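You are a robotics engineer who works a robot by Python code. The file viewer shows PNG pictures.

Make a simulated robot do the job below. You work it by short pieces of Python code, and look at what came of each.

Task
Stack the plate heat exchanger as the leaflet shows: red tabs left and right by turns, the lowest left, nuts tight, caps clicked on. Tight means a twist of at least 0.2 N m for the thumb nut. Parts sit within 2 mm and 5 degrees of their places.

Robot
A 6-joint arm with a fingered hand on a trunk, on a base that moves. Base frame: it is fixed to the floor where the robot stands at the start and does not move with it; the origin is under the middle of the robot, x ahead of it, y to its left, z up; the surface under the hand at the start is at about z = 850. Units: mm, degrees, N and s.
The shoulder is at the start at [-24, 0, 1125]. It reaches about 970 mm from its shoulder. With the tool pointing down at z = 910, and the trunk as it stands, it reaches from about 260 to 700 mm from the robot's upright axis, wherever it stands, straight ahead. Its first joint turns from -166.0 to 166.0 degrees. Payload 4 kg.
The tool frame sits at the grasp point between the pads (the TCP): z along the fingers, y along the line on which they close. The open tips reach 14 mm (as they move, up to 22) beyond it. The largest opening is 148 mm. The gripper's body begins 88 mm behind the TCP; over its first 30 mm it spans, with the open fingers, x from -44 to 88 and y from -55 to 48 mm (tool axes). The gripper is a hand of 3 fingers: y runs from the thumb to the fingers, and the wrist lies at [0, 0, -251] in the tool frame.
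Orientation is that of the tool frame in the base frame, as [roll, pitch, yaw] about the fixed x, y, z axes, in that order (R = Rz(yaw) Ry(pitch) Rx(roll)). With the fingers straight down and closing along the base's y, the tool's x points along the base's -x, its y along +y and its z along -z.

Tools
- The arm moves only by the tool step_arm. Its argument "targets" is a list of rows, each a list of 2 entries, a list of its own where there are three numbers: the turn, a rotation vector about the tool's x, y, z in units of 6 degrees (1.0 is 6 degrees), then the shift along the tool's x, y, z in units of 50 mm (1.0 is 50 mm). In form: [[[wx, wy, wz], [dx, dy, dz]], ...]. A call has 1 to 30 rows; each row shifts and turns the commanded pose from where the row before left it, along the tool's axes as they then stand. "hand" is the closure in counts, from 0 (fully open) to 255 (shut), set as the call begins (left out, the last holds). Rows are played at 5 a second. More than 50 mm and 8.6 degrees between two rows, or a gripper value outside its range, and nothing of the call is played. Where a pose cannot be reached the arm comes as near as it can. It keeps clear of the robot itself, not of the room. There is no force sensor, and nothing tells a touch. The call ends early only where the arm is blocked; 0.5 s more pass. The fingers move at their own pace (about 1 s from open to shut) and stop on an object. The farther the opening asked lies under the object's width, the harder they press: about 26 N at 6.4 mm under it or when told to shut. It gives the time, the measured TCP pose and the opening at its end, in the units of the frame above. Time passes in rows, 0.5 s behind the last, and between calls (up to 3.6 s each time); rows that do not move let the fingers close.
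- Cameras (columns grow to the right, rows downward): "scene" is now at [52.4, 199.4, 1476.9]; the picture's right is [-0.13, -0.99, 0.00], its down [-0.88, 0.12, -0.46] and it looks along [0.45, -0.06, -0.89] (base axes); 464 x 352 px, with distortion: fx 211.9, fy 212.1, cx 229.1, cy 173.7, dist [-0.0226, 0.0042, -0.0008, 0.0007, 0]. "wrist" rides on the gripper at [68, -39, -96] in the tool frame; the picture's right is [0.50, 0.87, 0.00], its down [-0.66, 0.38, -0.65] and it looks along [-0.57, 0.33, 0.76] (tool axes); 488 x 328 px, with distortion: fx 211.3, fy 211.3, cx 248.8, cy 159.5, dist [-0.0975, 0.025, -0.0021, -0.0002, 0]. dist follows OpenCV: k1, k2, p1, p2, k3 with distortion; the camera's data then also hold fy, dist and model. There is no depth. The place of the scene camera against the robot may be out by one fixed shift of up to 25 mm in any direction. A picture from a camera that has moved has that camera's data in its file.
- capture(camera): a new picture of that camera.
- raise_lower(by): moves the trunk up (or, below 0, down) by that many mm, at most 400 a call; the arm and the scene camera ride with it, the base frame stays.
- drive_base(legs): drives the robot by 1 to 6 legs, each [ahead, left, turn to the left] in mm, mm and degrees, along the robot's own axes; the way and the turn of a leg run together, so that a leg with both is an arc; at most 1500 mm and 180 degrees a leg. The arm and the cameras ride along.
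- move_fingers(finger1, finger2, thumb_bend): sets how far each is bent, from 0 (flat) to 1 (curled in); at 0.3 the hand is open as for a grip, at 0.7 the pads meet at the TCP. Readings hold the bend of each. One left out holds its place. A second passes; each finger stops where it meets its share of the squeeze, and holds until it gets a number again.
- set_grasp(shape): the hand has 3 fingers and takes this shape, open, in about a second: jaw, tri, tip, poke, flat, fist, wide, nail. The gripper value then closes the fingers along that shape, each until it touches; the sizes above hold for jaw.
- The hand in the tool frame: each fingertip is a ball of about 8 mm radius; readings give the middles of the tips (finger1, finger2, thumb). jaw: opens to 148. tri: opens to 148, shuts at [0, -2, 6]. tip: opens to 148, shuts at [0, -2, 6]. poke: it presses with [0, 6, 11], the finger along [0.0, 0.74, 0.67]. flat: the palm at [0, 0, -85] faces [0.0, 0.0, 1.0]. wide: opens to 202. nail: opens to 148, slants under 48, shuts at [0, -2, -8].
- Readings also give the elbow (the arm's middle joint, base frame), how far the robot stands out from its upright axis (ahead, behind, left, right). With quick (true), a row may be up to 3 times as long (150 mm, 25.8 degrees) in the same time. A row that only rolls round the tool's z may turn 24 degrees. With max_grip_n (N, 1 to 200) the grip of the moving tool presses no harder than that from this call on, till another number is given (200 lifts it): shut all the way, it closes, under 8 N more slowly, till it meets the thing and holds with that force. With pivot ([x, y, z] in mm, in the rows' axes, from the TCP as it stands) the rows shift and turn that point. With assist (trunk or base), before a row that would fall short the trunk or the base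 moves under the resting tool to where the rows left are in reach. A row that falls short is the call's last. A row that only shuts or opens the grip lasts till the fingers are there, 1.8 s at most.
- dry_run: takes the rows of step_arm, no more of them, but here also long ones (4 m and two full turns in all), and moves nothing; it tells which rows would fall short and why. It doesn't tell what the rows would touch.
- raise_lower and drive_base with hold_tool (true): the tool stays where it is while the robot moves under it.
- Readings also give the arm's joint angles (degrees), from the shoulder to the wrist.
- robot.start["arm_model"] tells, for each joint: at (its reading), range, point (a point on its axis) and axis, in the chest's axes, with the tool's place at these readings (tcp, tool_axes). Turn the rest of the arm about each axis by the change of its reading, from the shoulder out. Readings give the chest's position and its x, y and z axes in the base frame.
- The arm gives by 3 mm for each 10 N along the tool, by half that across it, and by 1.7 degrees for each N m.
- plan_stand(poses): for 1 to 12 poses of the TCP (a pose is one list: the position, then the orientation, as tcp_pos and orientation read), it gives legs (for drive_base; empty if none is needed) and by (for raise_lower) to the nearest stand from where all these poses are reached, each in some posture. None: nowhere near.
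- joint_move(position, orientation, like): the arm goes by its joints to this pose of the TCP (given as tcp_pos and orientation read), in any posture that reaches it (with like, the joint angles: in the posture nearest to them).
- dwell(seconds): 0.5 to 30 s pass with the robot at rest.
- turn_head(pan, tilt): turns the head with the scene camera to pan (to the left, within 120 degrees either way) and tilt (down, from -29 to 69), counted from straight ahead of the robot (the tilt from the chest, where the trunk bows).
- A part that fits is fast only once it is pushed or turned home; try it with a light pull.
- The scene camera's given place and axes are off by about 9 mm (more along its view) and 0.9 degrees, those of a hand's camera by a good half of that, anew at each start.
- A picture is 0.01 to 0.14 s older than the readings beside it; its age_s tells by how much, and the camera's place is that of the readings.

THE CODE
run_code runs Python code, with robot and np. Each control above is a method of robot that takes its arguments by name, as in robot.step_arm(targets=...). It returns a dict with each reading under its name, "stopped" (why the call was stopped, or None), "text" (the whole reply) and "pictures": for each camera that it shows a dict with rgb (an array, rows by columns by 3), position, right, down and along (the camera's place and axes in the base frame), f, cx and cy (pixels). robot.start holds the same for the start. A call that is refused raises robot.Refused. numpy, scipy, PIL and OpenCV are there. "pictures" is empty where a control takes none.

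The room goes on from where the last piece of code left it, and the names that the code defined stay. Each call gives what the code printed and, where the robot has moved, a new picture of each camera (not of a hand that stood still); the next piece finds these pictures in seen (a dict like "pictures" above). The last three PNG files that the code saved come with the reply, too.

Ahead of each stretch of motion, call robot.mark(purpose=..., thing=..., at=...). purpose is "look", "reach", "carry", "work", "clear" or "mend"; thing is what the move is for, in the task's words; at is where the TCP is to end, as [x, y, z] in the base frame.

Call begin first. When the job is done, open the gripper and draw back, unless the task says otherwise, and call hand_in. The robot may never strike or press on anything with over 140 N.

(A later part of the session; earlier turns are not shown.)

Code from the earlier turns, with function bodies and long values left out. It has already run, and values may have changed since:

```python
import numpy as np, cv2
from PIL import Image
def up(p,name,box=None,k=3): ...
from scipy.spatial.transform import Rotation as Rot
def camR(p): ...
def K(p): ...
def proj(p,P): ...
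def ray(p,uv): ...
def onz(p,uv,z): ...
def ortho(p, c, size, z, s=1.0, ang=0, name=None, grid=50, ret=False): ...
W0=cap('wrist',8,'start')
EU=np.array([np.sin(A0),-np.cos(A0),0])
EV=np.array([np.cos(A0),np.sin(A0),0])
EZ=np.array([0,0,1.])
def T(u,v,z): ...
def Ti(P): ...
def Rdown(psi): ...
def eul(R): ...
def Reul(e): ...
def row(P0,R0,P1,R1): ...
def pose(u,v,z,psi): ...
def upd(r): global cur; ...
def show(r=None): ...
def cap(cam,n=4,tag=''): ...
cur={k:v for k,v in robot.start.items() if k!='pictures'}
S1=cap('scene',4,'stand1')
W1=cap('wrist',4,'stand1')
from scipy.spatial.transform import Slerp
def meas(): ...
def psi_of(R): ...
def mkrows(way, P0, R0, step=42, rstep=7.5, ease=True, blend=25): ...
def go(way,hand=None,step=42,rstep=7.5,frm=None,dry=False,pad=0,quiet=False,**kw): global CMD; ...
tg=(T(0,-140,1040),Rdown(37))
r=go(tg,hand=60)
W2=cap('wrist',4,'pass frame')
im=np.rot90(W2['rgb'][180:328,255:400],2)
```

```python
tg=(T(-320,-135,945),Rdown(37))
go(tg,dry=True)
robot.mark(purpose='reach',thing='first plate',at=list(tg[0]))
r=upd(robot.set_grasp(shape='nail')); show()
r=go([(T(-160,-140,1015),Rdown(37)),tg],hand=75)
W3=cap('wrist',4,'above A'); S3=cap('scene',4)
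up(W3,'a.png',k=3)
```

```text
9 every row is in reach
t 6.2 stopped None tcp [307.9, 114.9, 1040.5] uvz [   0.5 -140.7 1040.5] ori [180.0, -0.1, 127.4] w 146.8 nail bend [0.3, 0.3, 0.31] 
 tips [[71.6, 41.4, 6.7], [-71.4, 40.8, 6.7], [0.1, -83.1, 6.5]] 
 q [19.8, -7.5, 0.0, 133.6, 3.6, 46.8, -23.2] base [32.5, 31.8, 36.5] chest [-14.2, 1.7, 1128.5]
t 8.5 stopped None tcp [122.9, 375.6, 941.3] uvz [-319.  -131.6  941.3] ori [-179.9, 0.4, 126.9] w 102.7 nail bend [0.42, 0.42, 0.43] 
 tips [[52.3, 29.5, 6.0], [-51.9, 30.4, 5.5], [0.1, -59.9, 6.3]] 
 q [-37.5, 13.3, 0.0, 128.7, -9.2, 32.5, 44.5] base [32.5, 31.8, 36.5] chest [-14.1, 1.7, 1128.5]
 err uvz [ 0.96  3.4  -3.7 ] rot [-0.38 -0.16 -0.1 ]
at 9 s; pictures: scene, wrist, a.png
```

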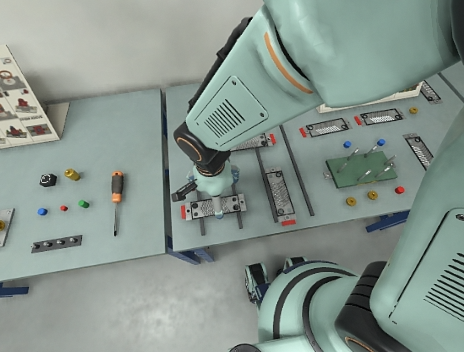

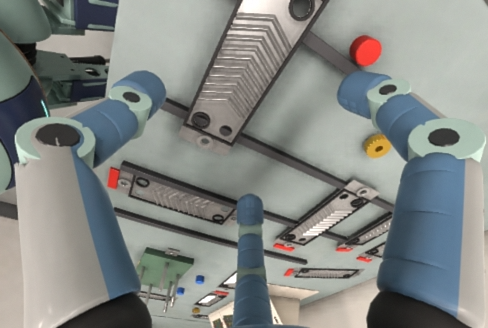

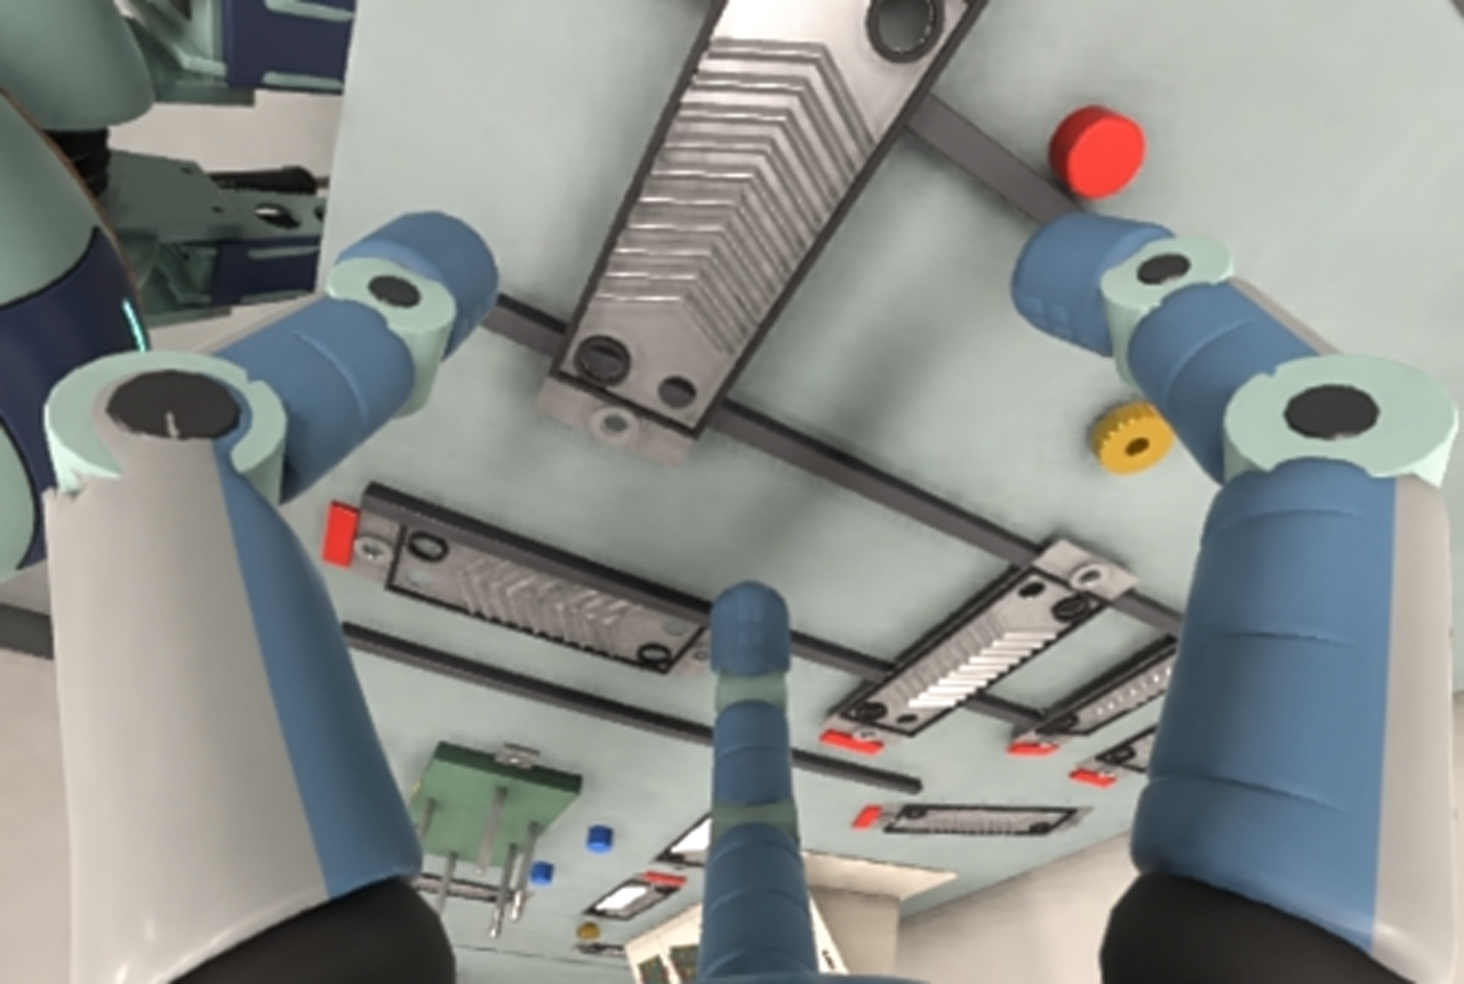

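```python
for p in (W0,W1,W2,W3):
    P=np.array(p['rd']['tcp_pos']);R=Reul(p['rd']['orientation'])
    print((R.T@(p['position']-P)).round(2),(camR(p)@R).round(4).ravel())
print(seen['wrist']['position'],W3['position'],r['pictures']['wrist']['position'] if r['pictures'] else None)
up(W3,'a.png',box=(165,0,345,165),k=7)
ortho(W3,T(-320,-145,0),(260,160),864,5,37,'b.png',20)
```

```text
[ 68.3 -37.6 -96.3] [ 0.5002  0.866  -0.0027 -0.6558  0.3768 -0.6542 -0.5655  0.329   0.7563]
[ 67.22 -39.36 -94.67] [ 0.5008  0.8655  0.0021 -0.6551  0.3805 -0.6528 -0.5658  0.3255  0.7576]
[ 68.39 -39.81 -95.38] [ 0.5018  0.865   0.0001 -0.6543  0.3797 -0.654  -0.5656  0.3282  0.7565]
[ 69.37 -39.49 -96.42] [ 0.4986  0.8668 -0.0024 -0.6564  0.3758 -0.6541 -0.5661  0.3278  0.7564]
[  49.4  408.  1037.3] [  49.4  408.  1037.3] None
at 9 s; pictures: a.png, b.png
```

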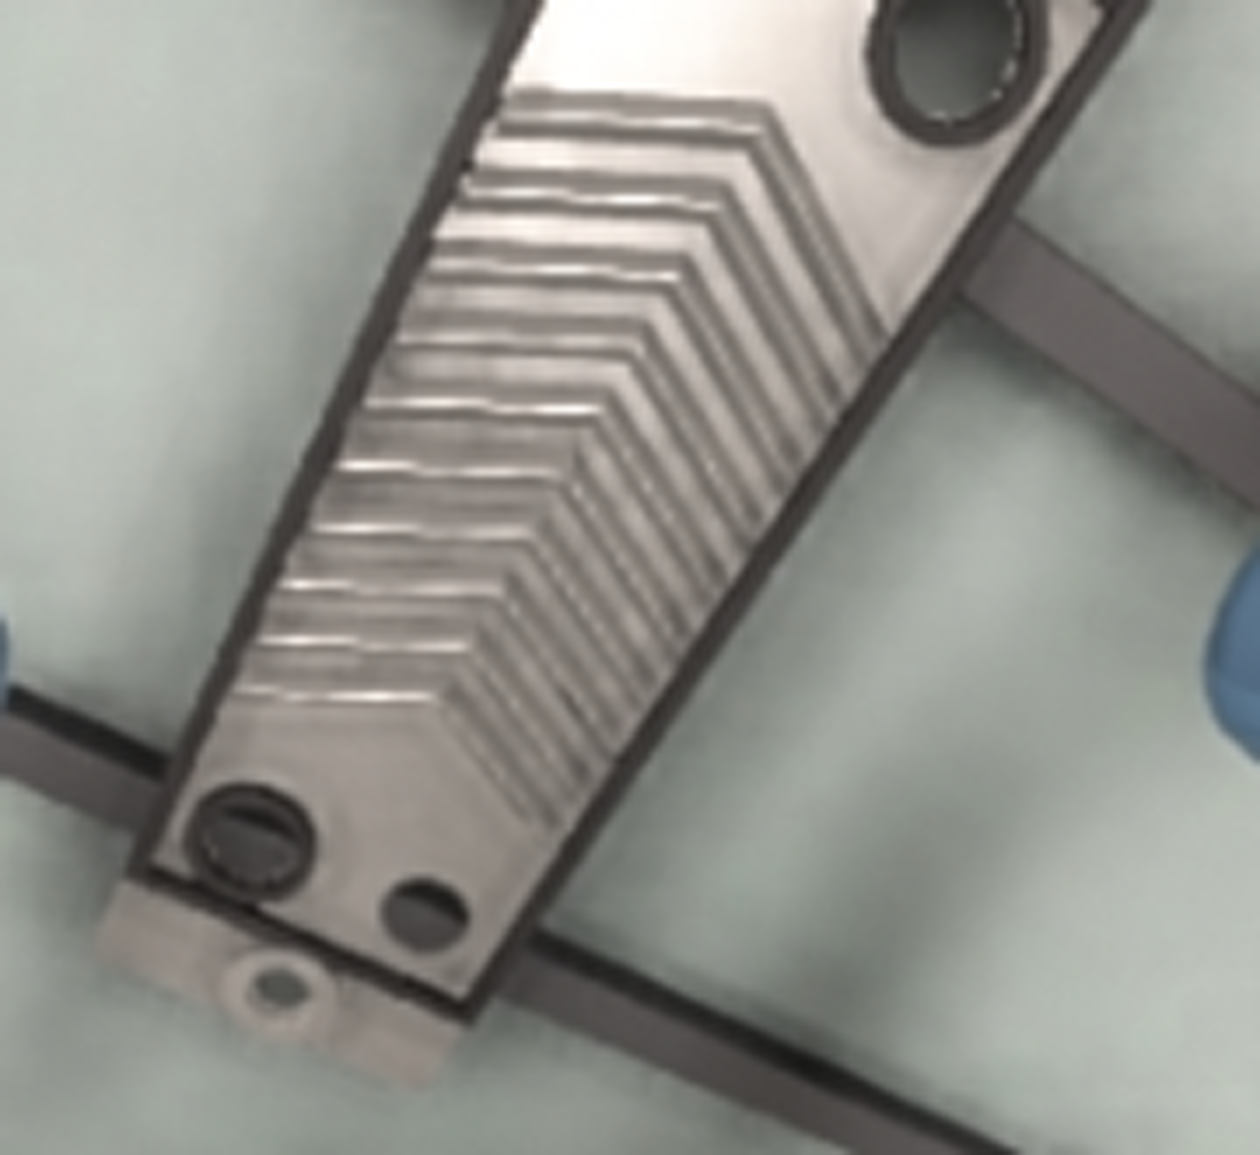

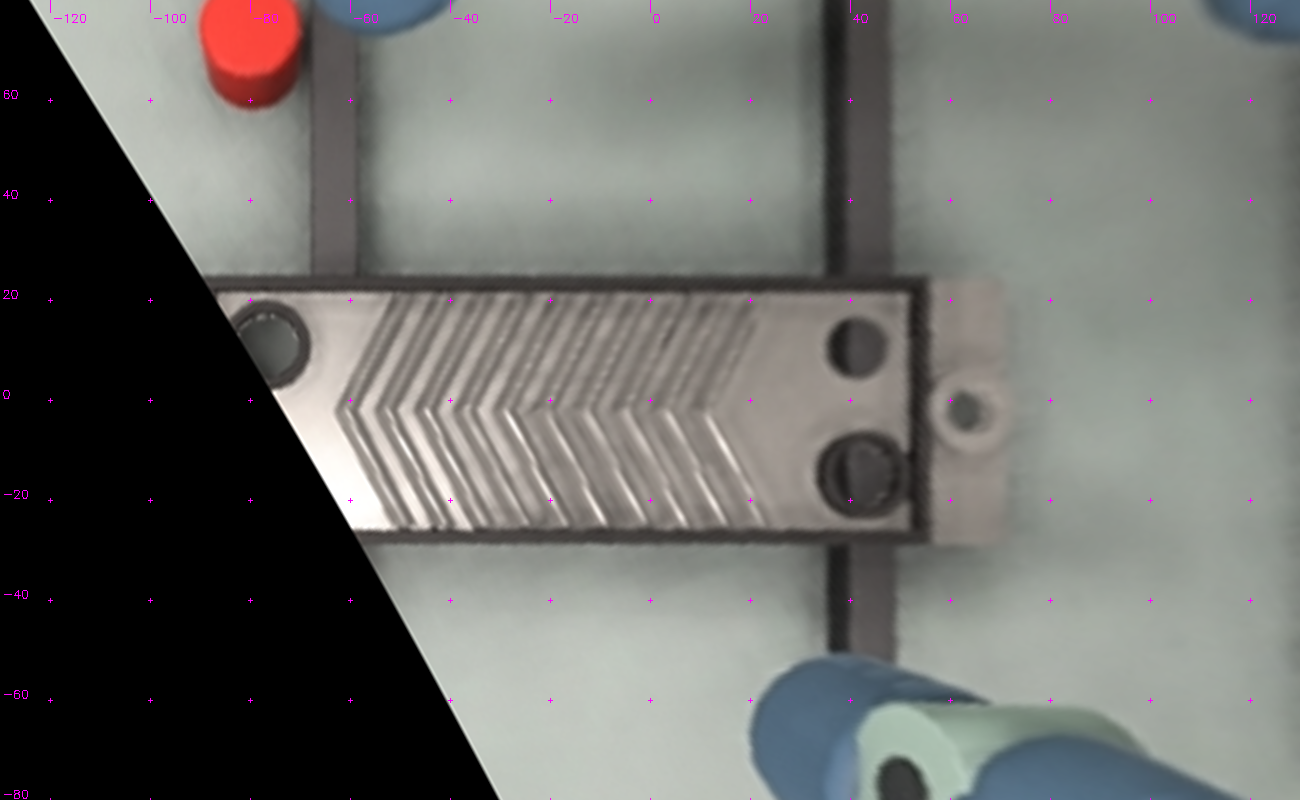

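```python
from scipy.optimize import least_squares
from scipy.ndimage import map_coordinates, gaussian_filter, label, center_of_mass
def rv(w): return Rot.from_rotvec(np.radians(w)).as_matrix()
def Rz(a): return rv([0,0,a])
_m=[]
for p in (W0,W1,W2,W3):
    P=np.array(p['rd']['tcp_pos']);R=Reul(p['rd']['orientation']); _m.append((R.T@(p['position']-P),R.T@camR(p).T))
MP0=np.array([68.2,-39.1,-95.8]); MR0=Rot.from_matrix([m[1] for m in _m]).mean().as_matrix()  # nominal mount (cam->tool)
HE=np.zeros(6)
def tcp_of(p):
    P=np.array(p['rd']['tcp_pos']);R=Reul(p['rd']['orientation'])
    R2=Rot.from_matrix(camR(p).T).as_matrix()@MR0.T; Rm=Rot.from_matrix([R,R2]).mean().as_matrix()
    P2=p['position']-Rm@MP0
    return (P+P2)/2,Rm
def view(p,he=None,d=None,pose=None):
    he=HE if he is None else he
    if pose is None:
        if 'tcp' not in p: p['tcp']=tcp_of(p)
        pose=p['tcp']
    P,R=pose
    if d is not None: P=P+d[:3]; R=rv(d[3:])@R
    Rc=R@rv(he[3:])@MR0
    q={k:p[k] for k in('f','fy','cx','cy','dist','rgb','rgbf')}
    q.update(position=P+R@(MP0+he[:3]),right=Rc[:,0],down=Rc[:,1],along=Rc[:,2]); return q
def redness(p):
    f=p['rgbf']; return (f[...,0]-0.5*(f[...,1]+f[...,2]))
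def blobs(p,kind='red'):
    f=p['rgbf']
    m={'red':f[...,0]-np.maximum(f[...,1],f[...,2])*1.35-10,'blue':f[...,2]-f[...,0]-75,'yel':np.minimum(f[...,0],f[...,1]*1.25)-f[...,2]-55}[kind]
    L,n=label(m>0); out=[]
    for i in range(1,n+1):
        ys,xs=np.nonzero(L==i)
        if len(xs)>=8: out.append((xs.mean(),ys.mean(),len(xs)))
    return np.array(out).reshape(-1,3)
for p in (W0,W1,W2,W3):
    q=view(p); print(p['tag'])
    for k,z in(('red',856),('blue',860),('yel',858)):
        for b in blobs(p,k):
            X=Ti(onz(q,b[:2],z))
            if abs(X[0])<700 and abs(X[1])<330: print('  ',k,b.round(1),X.round(1))
```

```text
start
   red [410.8  37.6 143. ] [-120.  -231.7  856. ]
   red [227.3  76.7 108. ] [ 244. -193.  856.]
   red [159.9  90.7 117. ] [ 395.6 -183.3  856. ]
   red [125.3 116.8  43. ] [ 505.3 -133.4  856. ]
   red [365.5 155.6  67. ] [-96.4  63.3 856. ]
   red [322.6 161.   55. ] [ 23.5  68.1 856. ]
   red [246.5 173.   52. ] [240.3  87.5 856. ]
   red [367.9 182.1  38. ] [-131.7  176.6  856. ]
   red [319.7 182.6  46. ] [ 22.6 156.9 856. ]
   red [354.6 199.5  35. ] [-107.3  259.9  856. ]
   red [228.8 218.   19. ] [334.1 308.  856. ]
   blue [275.4 145.7  44. ] [153.4  -4.6 860. ]
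   blue [228.6 146.3  49. ] [273.3 -17.6 860. ]
   yel [392.4  20.2  57. ] [ -73.5 -264.8  858. ]
   yel [ 267.    34.1 1367. ] [ 156.8 -263.1  858. ]
   yel [409.6  20.4  17. ] [-106.2 -261.9  858. ]
   yel [146.6  52.1  35. ] [ 391.6 -263.7  858. ]
   yel [309.5  63.  171. ] [  76.3 -201.9  858. ]
   yel [272.7  70.9 165. ] [ 150.2 -194.1  858. ]
   yel [ 30.8  73.7 342. ] [ 664.4 -263.7  858. ]
   yel [282.3  88.7  15. ] [ 131.9 -154.2  858. ]
   yel [261.   91.5  14. ] [ 177.7 -153.2  858. ]
   yel [115.9 110.   24. ] [ 517.8 -154.9  858. ]
   yel [123.5 119.2  32. ] [ 511.6 -129.   858. ]
   yel [173.7 182.7  52. ] [466.3 100.2 858. ]
   yel [277.7 202.9  18. ] [154.7 237.9 858. ]
   yel [270.6 202.6   9. ] [178.3 232.6 858. ]
   yel [262.1 214.6  17. ] [211.7 298.4 858. ]
stand1
   red [356.3   4.6 127. ] [-123.2 -228.1  856. ]
   red [ 6.8 74.9 28. ] [447.1 221.9 856. ]
   red [11.3 83.1 18. ] [441.9 239.4 856. ]
   red [209.2 103.4  98. ] [ 25.4  73.5 856. ]
   red [ 47.1 110.2  15. ] [372.5 277.9 856. ]
   red [256.5 122.9 102. ] [-93.2  65.6 856. ]
   red [382.5 132.6  57. ] [-388.3  -70.6  856. ]
   red [196.1 133.   92. ] [ 23.5 163.2 856. ]
   red [246.7 160.4  63. ] [-130.1  181.   856. ]
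   red [225.4 177.2  50. ] [-106.8  269.4  856. ]
   blue [95.3  2.3 69. ] [276.8 -11.7 860. ]
   blue [160.3  41.1 101. ] [157.3  -3.1 860. ]
   yel [20.7 84.1  9. ] [421.2 229.9 858. ]
   yel [11.8 88.4 12. ] [441.4 252.1 858. ]
   yel [32.1 89.9  8. ] [399.1 233.1 858. ]
   yel [23.8 94.4 12. ] [418.5 255.7 858. ]
   yel [119.8 122.8  32. ] [200.9 224.9 858. ]
   yel [130. 127.  37.] [175.6 224.7 858. ]
   yel [342. 148.  81.] [-329.2   18.1  858. ]
pass frame
   red [415.8  76.4 187. ] [-104.7   65.1  856. ]
   red [182.1  88.8  15. ] [  75.9 -202.5  856. ]
   red [478.9  96.8 195. ] [-139.8  179.6  856. ]
   red [171. 131.  13.] [ 151.2 -195.1  856. ]
   red [355.4 138.7 168. ] [ 13.4  71.3 856. ]
   red [388.  157.8 141. ] [ 11.  158.3 856. ]
   red [157.8 167.  131. ] [ 240.6 -193.8  856. ]
   red [147.5 209.3  63. ] [ 386.  -182.3  856. ]
   red [285.5 210.4  82. ] [229.5  88.  856. ]
   red [156.1 237.7  21. ] [ 507.6 -134.5  856. ]
   blue [273. 174.  94.] [145.9  -4.  860. ]
   blue [234.8 207.9  24. ] [272.6 -16.7 860. ]
   yel [182.7  87.6 328. ] [  72.7 -202.1  858. ]
   yel [171.7 129.8 236. ] [ 146.9 -194.7  858. ]
   yel [346.9 219.5  31. ] [185.9 240.  858. ]
   yel [338.8 225.   19. ] [212.7 240.6 858. ]
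   yel [349.4 227.4  13. ] [207.8 274.  858. ]
   yel [341.  231.2  10. ] [231.2 268.4 858. ]
   yel [144.  240.1  25. ] [ 536.7 -161.   858. ]
   yel [154.8 241.1  36. ] [ 524.7 -133.5  858. ]
   yel [317.2 240.    9. ] [294.6 244.2 858. ]
   yel [338.4 245.9  38. ] [292.3 324.4 858. ]
   yel [305.5 246.4  14. ] [337.7 239.9 858. ]
   yel [143.  257.3  28. ] [ 654.8 -141.9  858. ]
   yel [152.2 260.2  19. ] [ 659.1 -112.2  858. ]
above A
   red [365.2  50.4 774. ] [-400.  -69.  856.]
   red [378.7 148.2  19. ] [-338.6   25.6  856. ]
   red [113.  177.7 222. ] [-136.1 -228.4  856. ]
   red [282.9 246.9 104. ] [-97.1  68.4 856. ]
   red [343.  249.1  65. ] [-143.3  177.9  856. ]
   red [363.7 258.9  62. ] [-130.7  255.8  856. ]
   red [288.7 271.8  51. ] [ -3.6 153.7 856. ]
   red [221.2 292.7  44. ] [217.6  87.6 856. ]
   blue [198.9 280.5  35. ] [144.4  -4.6 860. ]
   blue [179.7 291.5  26. ] [261.4 -18.  860. ]
   yel [377.2 146.1 484. ] [-340.1   19.4  858. ]
   yel [195.6 310.3  22. ] [455.1  97.  858. ]
at 9 s; pictures: none, as the robot has not moved
```

```python
LM={'tJ':('red',-122,-230,852),'tB':('red',-97,65,862),'tC':('red',-132,179,857),'tD':('red',-108,265,852),'tE':('red',20,160,852),'tF':('red',22,72,852),'tG':('red',236,88,852),'tH':('red',393,-183,852),
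'r1':('red',243,-193,858),'r2':('red',-393,-70,858),'b1':('blue',152,-4,858),'b2':('blue',273,-16,858),'n1':('yel',75,-202,856),'n2':('yel',149,-194,856),'n3':('yel',463,100,856),'n4':('yel',-333,19,856)}
skip={(1,'tJ'),(1,'b2'),(2,'tB'),(2,'tC'),(2,'b2'),(3,'n4'),(3,'tE'),(3,'tG')}
Ws=[W0,W1,W2,W3]; obs=[]
for i,p in enumerate(Ws):
    q=view(p)
    for k,(c,u,v,z) in LM.items():
        if (i,k) in skip: continue
        b=blobs(p,c); uv=proj(q,T(u,v,z)); d=np.linalg.norm(b[:,:2]-uv,axis=1); j=d.argmin()
        X=Ti(onz(q,b[j,:2],z))
        if np.hypot(X[0]-u,X[1]-v)<25: obs.append((i,k,b[j,:2]))
keys=list(LM)
def res(x):
    he=x[:6]; D=x[6:30].reshape(4,6); X=x[30:].reshape(-1,3)
    qs=[view(p,he,D[i]) for i,p in enumerate(Ws)]
    r=[(proj(qs[i],T(*X[keys.index(k)]))-uv)/0.4 for i,k,uv in obs]
    zt=[X[keys.index(k),2] for k in('tJ','tD','tE','tF','tG','tH')]
    return np.r_[np.concatenate(r),he/[3,3,3,.4,.4,.4],(D/[.6,.6,.6,.1,.1,.1]).ravel(),(zt-np.mean(zt))/0.3,(X[:,2]-856)/30]
x0=np.r_[np.zeros(30),np.array([LM[k][1:] for k in keys]).ravel()]
s=least_squares(res,x0,loss='soft_l1'); C=np.linalg.inv(s.jac.T@s.jac)
print(len(obs),s.cost,s.x[:6].round(2),np.sqrt(np.diag(C))[:6].round(2)); print(s.x[6:30].reshape(4,6).round(2))
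for k,X in zip(keys,s.x[30:].reshape(-1,3)): print(k,X.round(1))
print([(i,k,(r*.4).round(1).tolist()) for (i,k,_),r in zip(obs,s.fun[:2*len(obs)].reshape(-1,2)) if np.abs(r).max()>1.5])
HE=s.x[:6].copy(); D0=s.x[6:30].reshape(4,6).copy()
```

```text
38 4.370027495101072 [-4.84  1.64  0.23 -0.54  0.04 -0.27] [1.47 1.42 2.82 0.13 0.15 0.19]
[[-0.21 -0.22  0.   -0.01  0.04 -0.06]
 [ 0.05  0.26  0.11  0.05 -0.01  0.02]
 [ 0.08  0.11 -0.19  0.01  0.02  0.04]
 [ 0.07 -0.15  0.06 -0.02 -0.01  0.01]]
tJ [-127.  -224.6  852.6]
tB [-99.1  68.1 861.5]
tC [-138.   185.4  857.6]
tD [-117.2  278.   852.6]
tE [ 15.5 170.7 852.6]
tF [ 17.9  80.5 852.7]
tG [237.6  98.9 852.7]
tH [ 394.1 -175.3  852.7]
r1 [ 240.9 -187.5  859.3]
r2 [-395.4  -67.5  859.8]
b1 [149.9   1.8 860.8]
b2 [270.2 -10.3 859.9]
n1 [  74.7 -196.7  862.7]
n2 [ 147.9 -188.9  862. ]
n3 [461.1 105.3 859.8]
n4 [-341.2   23.5  856. ]
[]
at 9 s; pictures: none, as the robot has not moved
```

```python
PD=dict(a=72.5,b=25.8,c=61.2,d=13.2,r=7.8,t0=88.5,t1=100.5,tw=21.0,tz=-0.5)
def plate_feats(D):
    # returns points, tangents, kinds (0 ridge, 1 red edge with red on the left of the tangent), half widths
    P=[];Tn=[];Kd=[]
    for sgn in(1,-1):
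        for t in np.linspace(-.92,.92,24): P.append([t*D['a'],sgn*D['b'],0]);Tn.append([1,0,0]);Kd.append(0)
        for t in np.array([-.85,-.7,-.55,-.4,.4,.55,.7,.85]):
            if t*sgn<0 and abs(t)<.8: continue
            P.append([sgn*D['a'],t*D['b'],0]);Tn.append([0,1,0]);Kd.append(0)
        for an in np.radians(np.arange(60,241,20)):
            c,s_=np.cos(an),np.sin(an)
            P.append([sgn*(D['c']+D['r']*c),sgn*(-D['d']+D['r']*s_),0]);Tn.append([-s_,c,0]);Kd.append(2)
    for t in np.linspace(-.8,.8,7):
        P.append([D['t1'],t*D['tw'],D['tz']]);Tn.append([0,1,0]);Kd.append(1)
        if abs(t)>.4: P.append([D['t0'],t*D['tw'],D['tz']]);Tn.append([0,-1,0]);Kd.append(1)
    for t in(.3,.5,.7):
        x=D['t0']+t*(D['t1']-D['t0'])
        P.append([x,D['tw'],D['tz']]);Tn.append([-1,0,0]);Kd.append(1)
        P.append([x,-D['tw'],D['tz']]);Tn.append([1,0,0]);Kd.append(1)
    return np.array(P,float),np.array(Tn,float),np.array(Kd)
def prep(p):
    if 'g' not in p:
        f=p['rgbf']; p['g']=f.mean(2); p['red']=f[...,0]-0.5*(f[...,1]+f[...,2]); p['grn']=(f[...,1]-0.5*(f[...,0]+f[...,2]))/(f.mean(2)+10)*100
        blue=((f[...,2]-f[...,0])>14)&((f[...,2]-f[...,1])>3)
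        p['bad']=cv2.dilate(blue.astype(np.uint8),np.ones((3,3)))>0
def samp(im,uv): return map_coordinates(im,[uv[...,1],uv[...,0]],order=1,mode='nearest')
def cross(s,y,i,lev,dr):
    j=i
    while 0<=j+dr<len(y):
        if y[j+dr]>=lev: return s[j]+(s[j+dr]-s[j])*(lev-y[j])/(y[j+dr]-y[j]+1e-9)
        j+=dr
    return None
def measure(p,q,Pw,Tw,Kd,rng=3.0,up=EZ):
    prep(p); uv=proj(q,Pw); t=proj(q,Pw+Tw*.5)-uv; t/=np.linalg.norm(t,axis=1,keepdims=True)+1e-9
    n=np.c_[-t[:,1],t[:,0]]; Nw=np.cross(Tw,up); o=proj(q,Pw+Nw*.5)-uv; sc=(o*n).sum(1)*2; n*=np.sign(sc)[:,None]; sc=np.abs(sc)
    H,W=p['g'].shape; out=[]
    for i in range(len(Pw)):
        if not(3<uv[i,0]<W-4 and 3<uv[i,1]<H-4) or sc[i]<0.3: continue
        hw=max(1.3,2.0*sc[i]); L=rng+hw+1.5; s=np.arange(-L,L+.01,.25); pts=uv[i]+s[:,None]*n[i]
        if pts.min()<0 or pts[:,0].max()>W-1 or pts[:,1].max()>H-1: continue
        if samp(p['bad'].astype(float),pts[np.abs(s)<hw+2]).max()>0.3: continue
        def prof(im): return (samp(im,pts)+samp(im,pts+t[i]*.7)+samp(im,pts-t[i]*.7))/3
        if Kd[i] in(0,2):
            if Kd[i]==2 and sc[i]<0.6: continue
            y=prof(p['g']); ys=gaussian_filter(y,max(1,hw*1.2)); c=np.abs(s)<=rng; j=np.where(c)[0][ys[c].argmin()]
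            if abs(s[j])>rng-.3: continue
            k=int((hw+1.2)*4); lo=y[max(0,j-3):j+4].min(); l=y[max(0,j-k):j].max(); r_=y[j+1:j+k+1].max()
            if min(l,r_)-lo<22 or lo>125: continue
            top=min(l,r_); a=cross(s,y,j,(lo+min(l,top*1.25))/2,-1); b=cross(s,y,j,(lo+min(r_,top*1.25))/2,1)
            if a is None or b is None or b-a>2*hw+2.5: continue
            out.append((i,uv[i]+n[i]*(a+b)/2,n[i],b-a,sc[i]))
        elif Kd[i] in(1,3):
            y=prof(p['red' if Kd[i]==1 else 'grn']); g=-np.gradient(gaussian_filter(y,2)); c=np.abs(s)<=rng; j=np.where(c)[0][g[c].argmax()]
            if abs(s[j])>rng-.3: continue
            a_,b_=max(0,j-9),min(len(s)-1,j+9); hi=y[a_:j].max(); lo=y[j:b_+1].min()
            if hi-lo<(70 if Kd[i]==1 else 9): continue
            if Kd[i]==3:
                pf=np.stack([prof(p['rgbf'][...,c_]) for c_ in range(3)],1); dv=pf[b_]-pf[a_]
                if np.linalg.norm(dv)<30: continue
                y=-(pf-pf[a_])@dv/(dv@dv); hi=0; lo=-1
            b=cross(s,-y,a_,-(hi+lo)/2,1)
            if b is None: continue
            out.append((i,uv[i]+n[i]*b,n[i],0,sc[i]))
    if not out: return np.zeros(0,int),np.zeros((0,2)),np.zeros((0,2)),np.zeros(0),np.zeros(0)
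    return tuple(np.array(x) for x in zip(*out))
# plate pose: u,v,z,angle of tab direction (table axes, 0=+u), tilt about own x, tilt about own y
RT=np.c_[EU,EV,EZ]
def ppose(x): return T(*x[:3]),RT@Rz(x[3])@rv([x[4],x[5],0])
PL=dict(A=[-334,-147,862,180,0,0],B=[-194,67,862,1,0,0],C=[-232,184,858,1,-12,0],D=[-210,275,853,1.5,0,0],E=[-15,258,853,-70,0,0],F=[112,87,853,184,0,0],G=[332,100,853,181,0,0],H=[393,-81,853,-90,0,0],J=[-127,-130,853,-90,0,0],I=[580,215,853,90,0,0])
def overlay(p,q,polys,name,box=None,k=4,pts=None):
    im=p['rgb']; box=box or (0,0,im.shape[1],im.shape[0]); im=cv2.resize(im[box[1]:box[3],box[0]:box[2]],None,fx=k,fy=k,interpolation=cv2.INTER_CUBIC)
    f=lambda uv:((uv-box[:2]+.5)*k-.5)
    for Pw in polys:
        uv=proj(q,Pw)
        if uv.min()<-5000: continue
        cv2.polylines(im,[np.round(f(uv)*16).astype(np.int32)],False,(0,255,0),1,cv2.LINE_AA,4)
    if pts is not None:
        for uv in pts: cv2.circle(im,tuple(np.round(f(uv)*16).astype(int).tolist()),24,(255,0,255),-1,cv2.LINE_AA,4)
    Image.fromarray(im).save(name)
def circ(c,r,n=32): a=np.linspace(0,2*np.pi,n+1); return np.array(c,float)+r*np.c_[np.cos(a),np.sin(a),0*a]
def poly(c,n=12): c=np.array(c,float); return np.concatenate([np.linspace(c[i],c[i+1],n) for i in range(len(c)-1)])
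def rect(x0,x1,y0,y1,z): return poly([[x0,y0,z],[x1,y0,z],[x1,y1,z],[x0,y1,z],[x0,y0,z]])
HX=83.5
def plate_polys(P,R,D=None):
    D=D or PD
    L=[rect(-D['a'],D['a'],-D['b'],D['b'],0),circ([D['c'],-D['d'],0],D['r']),circ([-D['c'],D['d'],0],D['r']),rect(D['t0'],D['t1'],-D['tw'],D['tw'],D['tz']),circ([HX,0,1],4),circ([-HX,0,1],4)]
    return [P+l@R.T for l in L]
for i,nm in((2,'a.png'),(3,'b.png'),(1,'c.png')):
    overlay(Ws[i],view(Ws[i],HE,D0[i]),sum([plate_polys(*ppose(x)) for x in PL.values()],[]),nm,k=3)
```

```text
at 9 s; pictures: a.png, b.png, c.png
```

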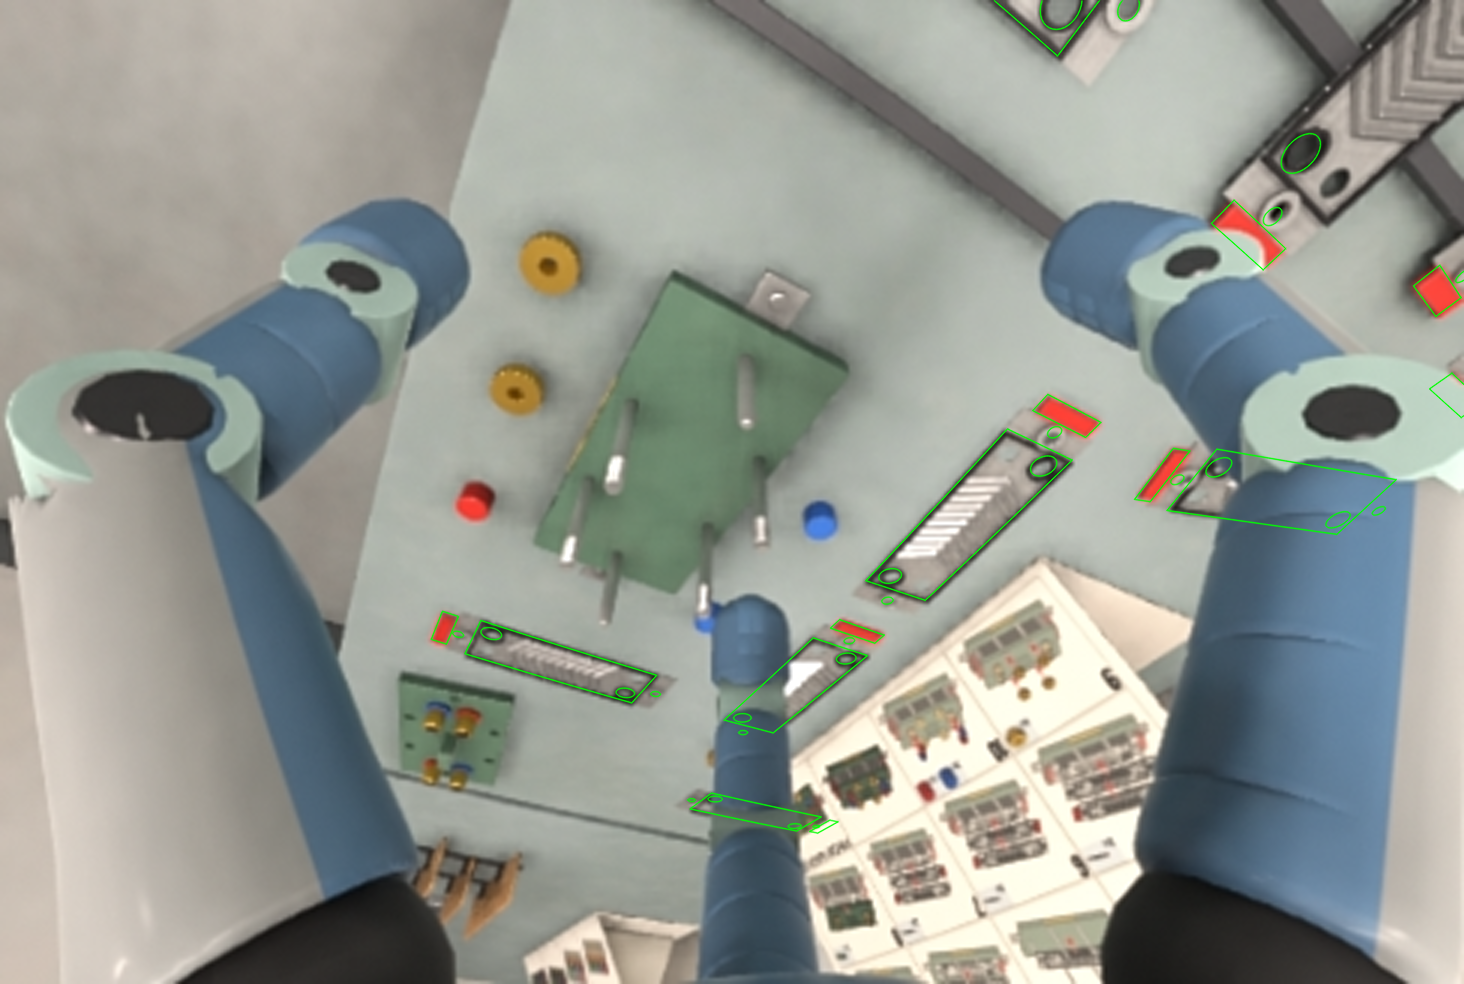

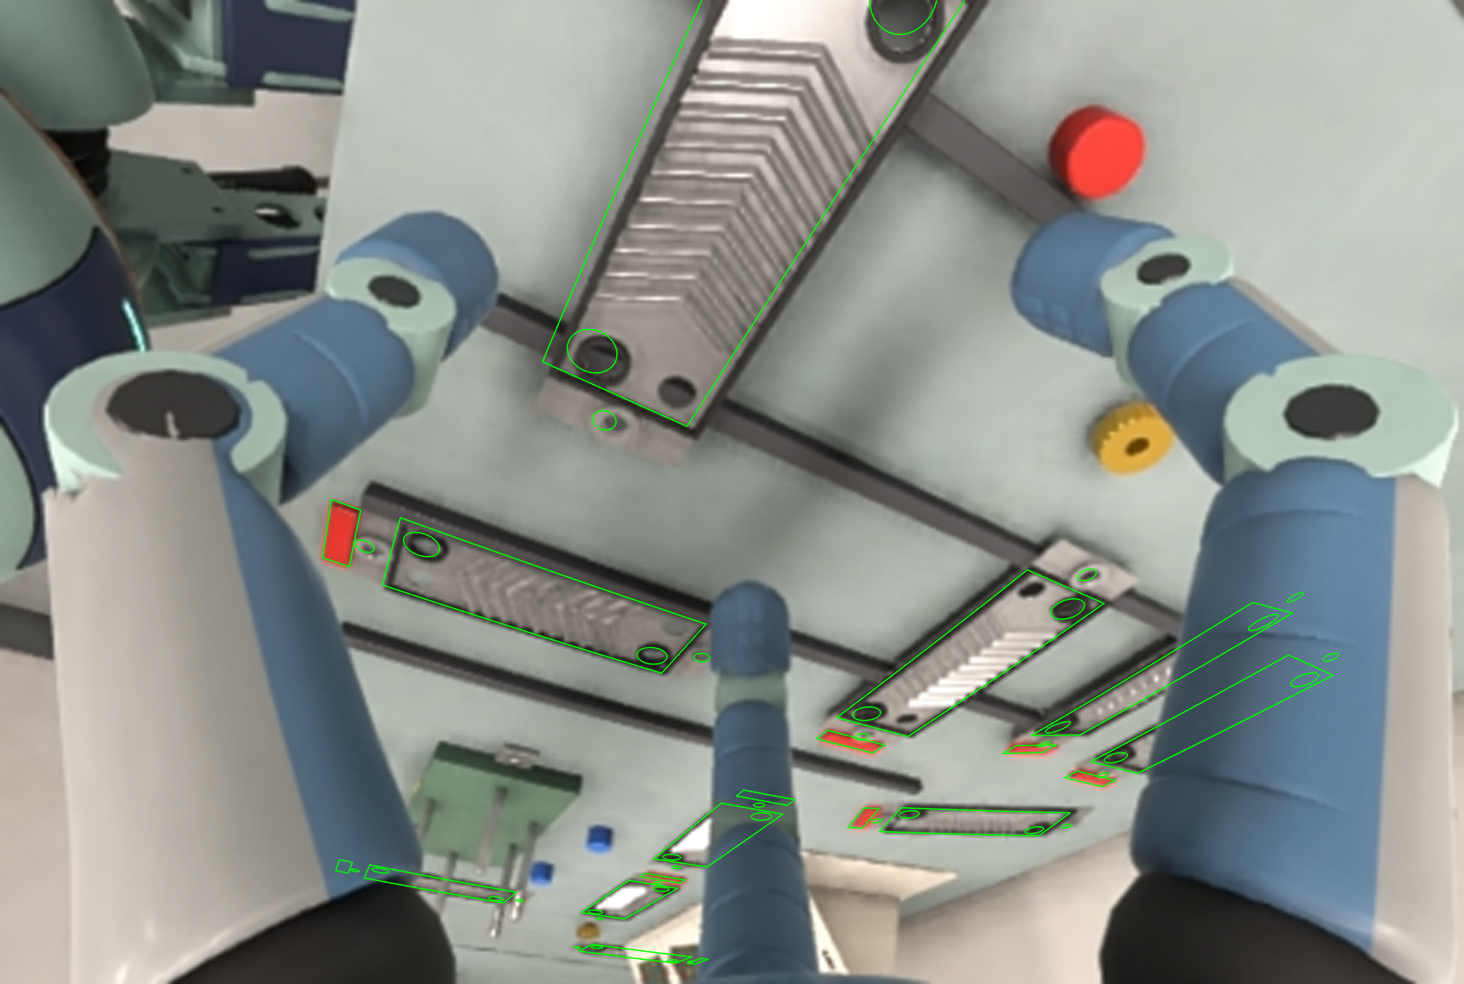

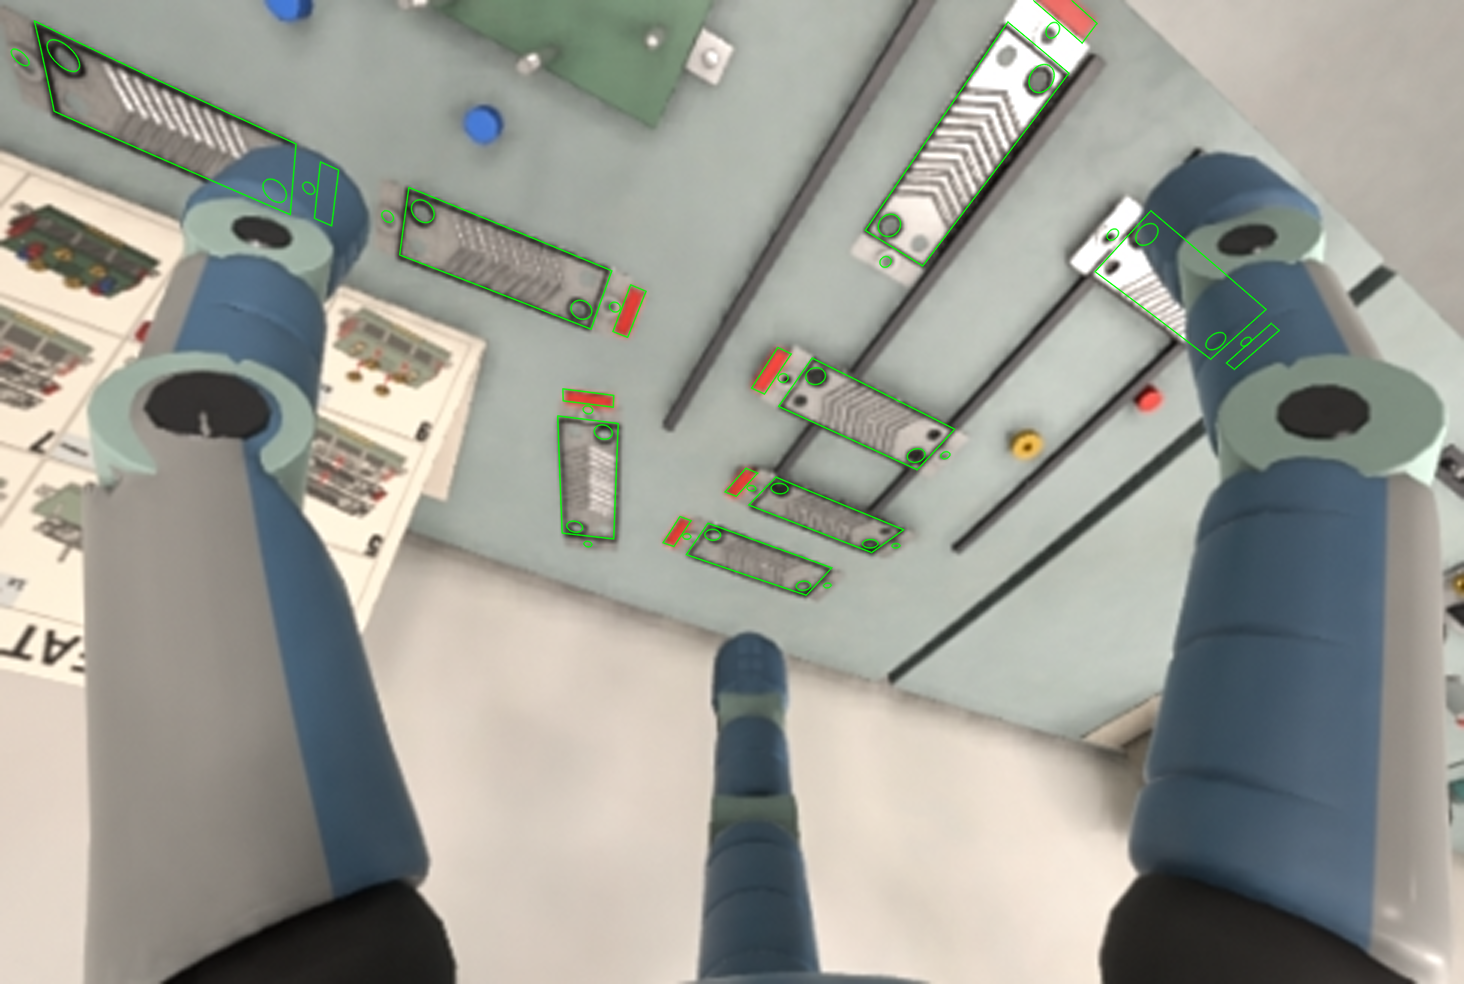

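```python
def zp(box,k,xy): return np.array(box[:2])+(np.array(xy,float)+.5)/k-.5
FD=dict(L=102,W=51,hx=83.5,hp=55,bx=31,by=40,hb=70)
FR=[157,-99,863,0,0,0]
def fpt(name,F):
    sx=1 if 'R' in name else -1; sy=1 if 'B' in name else -1
    if name[0]=='c': return [sx*F['L'],sy*F['W'],0]
    if name[0]=='p': return [sx*F['hx'],0,F['hp'] if name[-1]=='t' else 0]
    if name[0]=='b': return [sx*F['bx'],sy*F['by'],F['hb'] if name[-1]=='t' else 0]
picks=[]
for nm,xy in dict(cFL=(632,182),cBL=(1100,432),cBR=(638,1024),cFR=(262,886),pL0=(828,400),pLt=(829,572),pR0=(484,922),pRt=(450,1100),bFL0=(524,518),bFLt=(476,738),bFR0=(408,722),bFRt=(352,936),bBL0=(864,668),bBLt=(870,888),bBR0=(726,842),bBRt=(714,1076)).items(): picks.append((2,nm,zp((145,70),8,xy)))
for nm,xy in dict(cFR=(578,403),cFL=(1128,343),cBL=(1111,577),cBR=(620,631),pR0=(648,522),pRt=(642,598),pL0=(1074,476),pLt=(1110,548),bFR0=(770,414),bFRt=(779,500),bFL0=(937,398),bFLt=(965,480),bBR0=(788,592),bBRt=(799,680),bBL0=(940,578),bBLt=(964,662)).items(): picks.append((0,nm,zp((130,30),6,xy)))
for nm,xy in dict(cBL=(290,256),pLt=(286,80),bBLt=(34,128)).items(): picks.append((1,nm,zp((170,0),6,xy)))
PL['A']=[-331,-143,862,180,0,0]
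use={0:'BCEFGHJI',1:'ABCDEFGJ',2:'BFGHJ',3:'ABEJ'}
pk=list(PL); dk=list(PD); fk=list(FD)
def unpack(x):
    he=x[:6]; D=x[6:30].reshape(4,6); o=30
    pl=dict(zip(pk,x[o:o+60].reshape(10,6))); o+=60
    pd=dict(zip(dk,x[o:o+len(dk)])); o+=len(dk)
    fd=dict(zip(fk,x[o:o+len(fk)])); o+=len(fk)
    return he,D,pl,pd,fd,x[o:o+6]
x=np.r_[HE,D0.ravel(),np.array([PL[k] for k in pk],float).ravel(),list(PD.values()),list(FD.values()),FR]; xi=x.copy()
for it in range(4):
    he,D,pl,pd,fd,fr=unpack(x); Pf,Tf,Kf=plate_feats(pd); M=[]
    for i,p in enumerate(Ws):
        q=view(p,he,D[i])
        for k in use[i]:
            P,R=ppose(pl[k]); m=measure(p,q,P+Pf@R.T,Tf@R.T,Kf,rng=[3,2.5,2,2][it])
            if len(m[0]): M.append((i,k,m))
    def res(x):
        he,D,pl,pd,fd,fr=unpack(x); Pf=plate_feats(pd)[0]; qs=[view(p,he,D[i]) for i,p in enumerate(Ws)]; r=[]
        for i,k,m in M:
            P,R=ppose(pl[k]); r.append(((proj(qs[i],P+Pf[m[0]]@R.T)-m[1])*m[2]).sum(1)/0.4)
        P,R=ppose(fr)
        for i,nm,uv in picks: r.append((proj(qs[i],P+R@fpt(nm,fd))-uv)/0.4)
        zt=np.array([pl[k][2] for k in 'DEFGHJI'])
        r+=[he/[3,3,3,.4,.4,.4],(D/[.6,.6,.6,.1,.1,.1]).ravel(),(zt-zt.mean())/.05,[(pl['A'][2]-pl['B'][2])/.05],np.array([pl[k][4:] for k in 'ABDEFGHJI']+[fr[4:]]).ravel()/.05,(x[30:]-xi[30:])/30]
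        return np.concatenate(r)
    s=least_squares(res,x,loss='cauchy',max_nfev=15); x=s.x; print(it,sum(len(m[2][0]) for m in M),round(s.cost,1))
he,D,pl,pd,fd,fr=unpack(x); sd=np.sqrt(np.diag(np.linalg.inv(s.jac.T@s.jac)))
print(he.round(2),sd[:6].round(2));print(D.round(2))
for k in pk: print(k,pl[k].round(1))
print({k:round(v,2) for k,v in pd.items()},{k:round(v,2) for k,v in fd.items()},fr.round(2))
HE=he.copy();D0=D.copy();PL={k:v.copy() for k,v in pl.items()};PD=dict(pd);FD=dict(fd);FR=fr.copy();HX=FD['hx']
def frame_polys(P,R,F=None):
    F=F or FD; L=[rect(-F['L'],F['L'],-F['W'],F['W'],0)]
    for sx in(1,-1):
        L.append(poly([[sx*F['hx'],0,0],[sx*F['hx'],0,F['hp']]]))
        for sy in(1,-1): L+=[poly([[sx*F['bx'],sy*F['by'],0],[sx*F['bx'],sy*F['by'],F['hb']]]),circ([sx*F['bx'],sy*F['by'],F['hb']],4)]
    return [P+l@R.T for l in L]
for i,nm in((2,'a.png'),(3,'b.png')):
    overlay(Ws[i],view(Ws[i],HE,D0[i]),sum([plate_polys(*ppose(x)) for x in PL.values()],[])+frame_polys(*ppose(FR)),nm,box=(90,0,420,328),k=4,pts=np.concatenate([m[1] for j,k,m in M if j==i]))
```

```text
0 846 234.2
1 839 140.2
2 812 96.5
3 817 95.9
[-4.92  1.91  0.15 -0.46 -0.09 -0.38] [1.24 0.91 2.86 0.08 0.09 0.18]
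[[-0.29 -0.25  0.04 -0.   -0.01 -0.02]
 [ 0.07  0.26  0.1   0.01  0.01  0.04]
 [ 0.05  0.37  0.14  0.03 -0.03  0.17]
 [ 0.12 -0.4  -0.38 -0.03  0.03 -0.11]]
A [-330.4 -143.1  861.4  180.3    0.    -0. ]
B [-195.5   68.1  861.4    0.7    0.     0. ]
C [-231.5  176.   867.7    2.5  -14.9    2.1]
D [-213.4  275.   852.7    0.1    0.     0. ]
E [-18.6 261.  852.7 -69.2  -0.    0. ]
F [113.5  90.  852.7 184.8  -0.    0. ]
G [333.1 104.  852.7 181.6  -0.    0. ]
H [395.2 -77.4 852.7 -89.9  -0.   -0. ]
J [-126.4 -128.4  852.7  -89.3    0.    -0. ]
I [580.  215.  852.7  90.    0.    0. ]
{'a': np.float64(71.66), 'b': np.float64(25.56), 'c': np.float64(60.29), 'd': np.float64(13.14), 'r': np.float64(7.44), 't0': np.float64(90.25), 't1': np.float64(102.42), 'tw': np.float64(20.58), 'tz': np.float64(0.38)} {'L': np.float64(98.73), 'W': np.float64(48.69), 'hx': np.float64(80.86), 'hp': np.float64(52.74), 'bx': np.float64(29.88), 'by': np.float64(37.65), 'hb': np.float64(62.18)} [153.14 -95.98 866.24   0.42  -0.    -0.  ]
at 9 s; pictures: a.png, b.png
```

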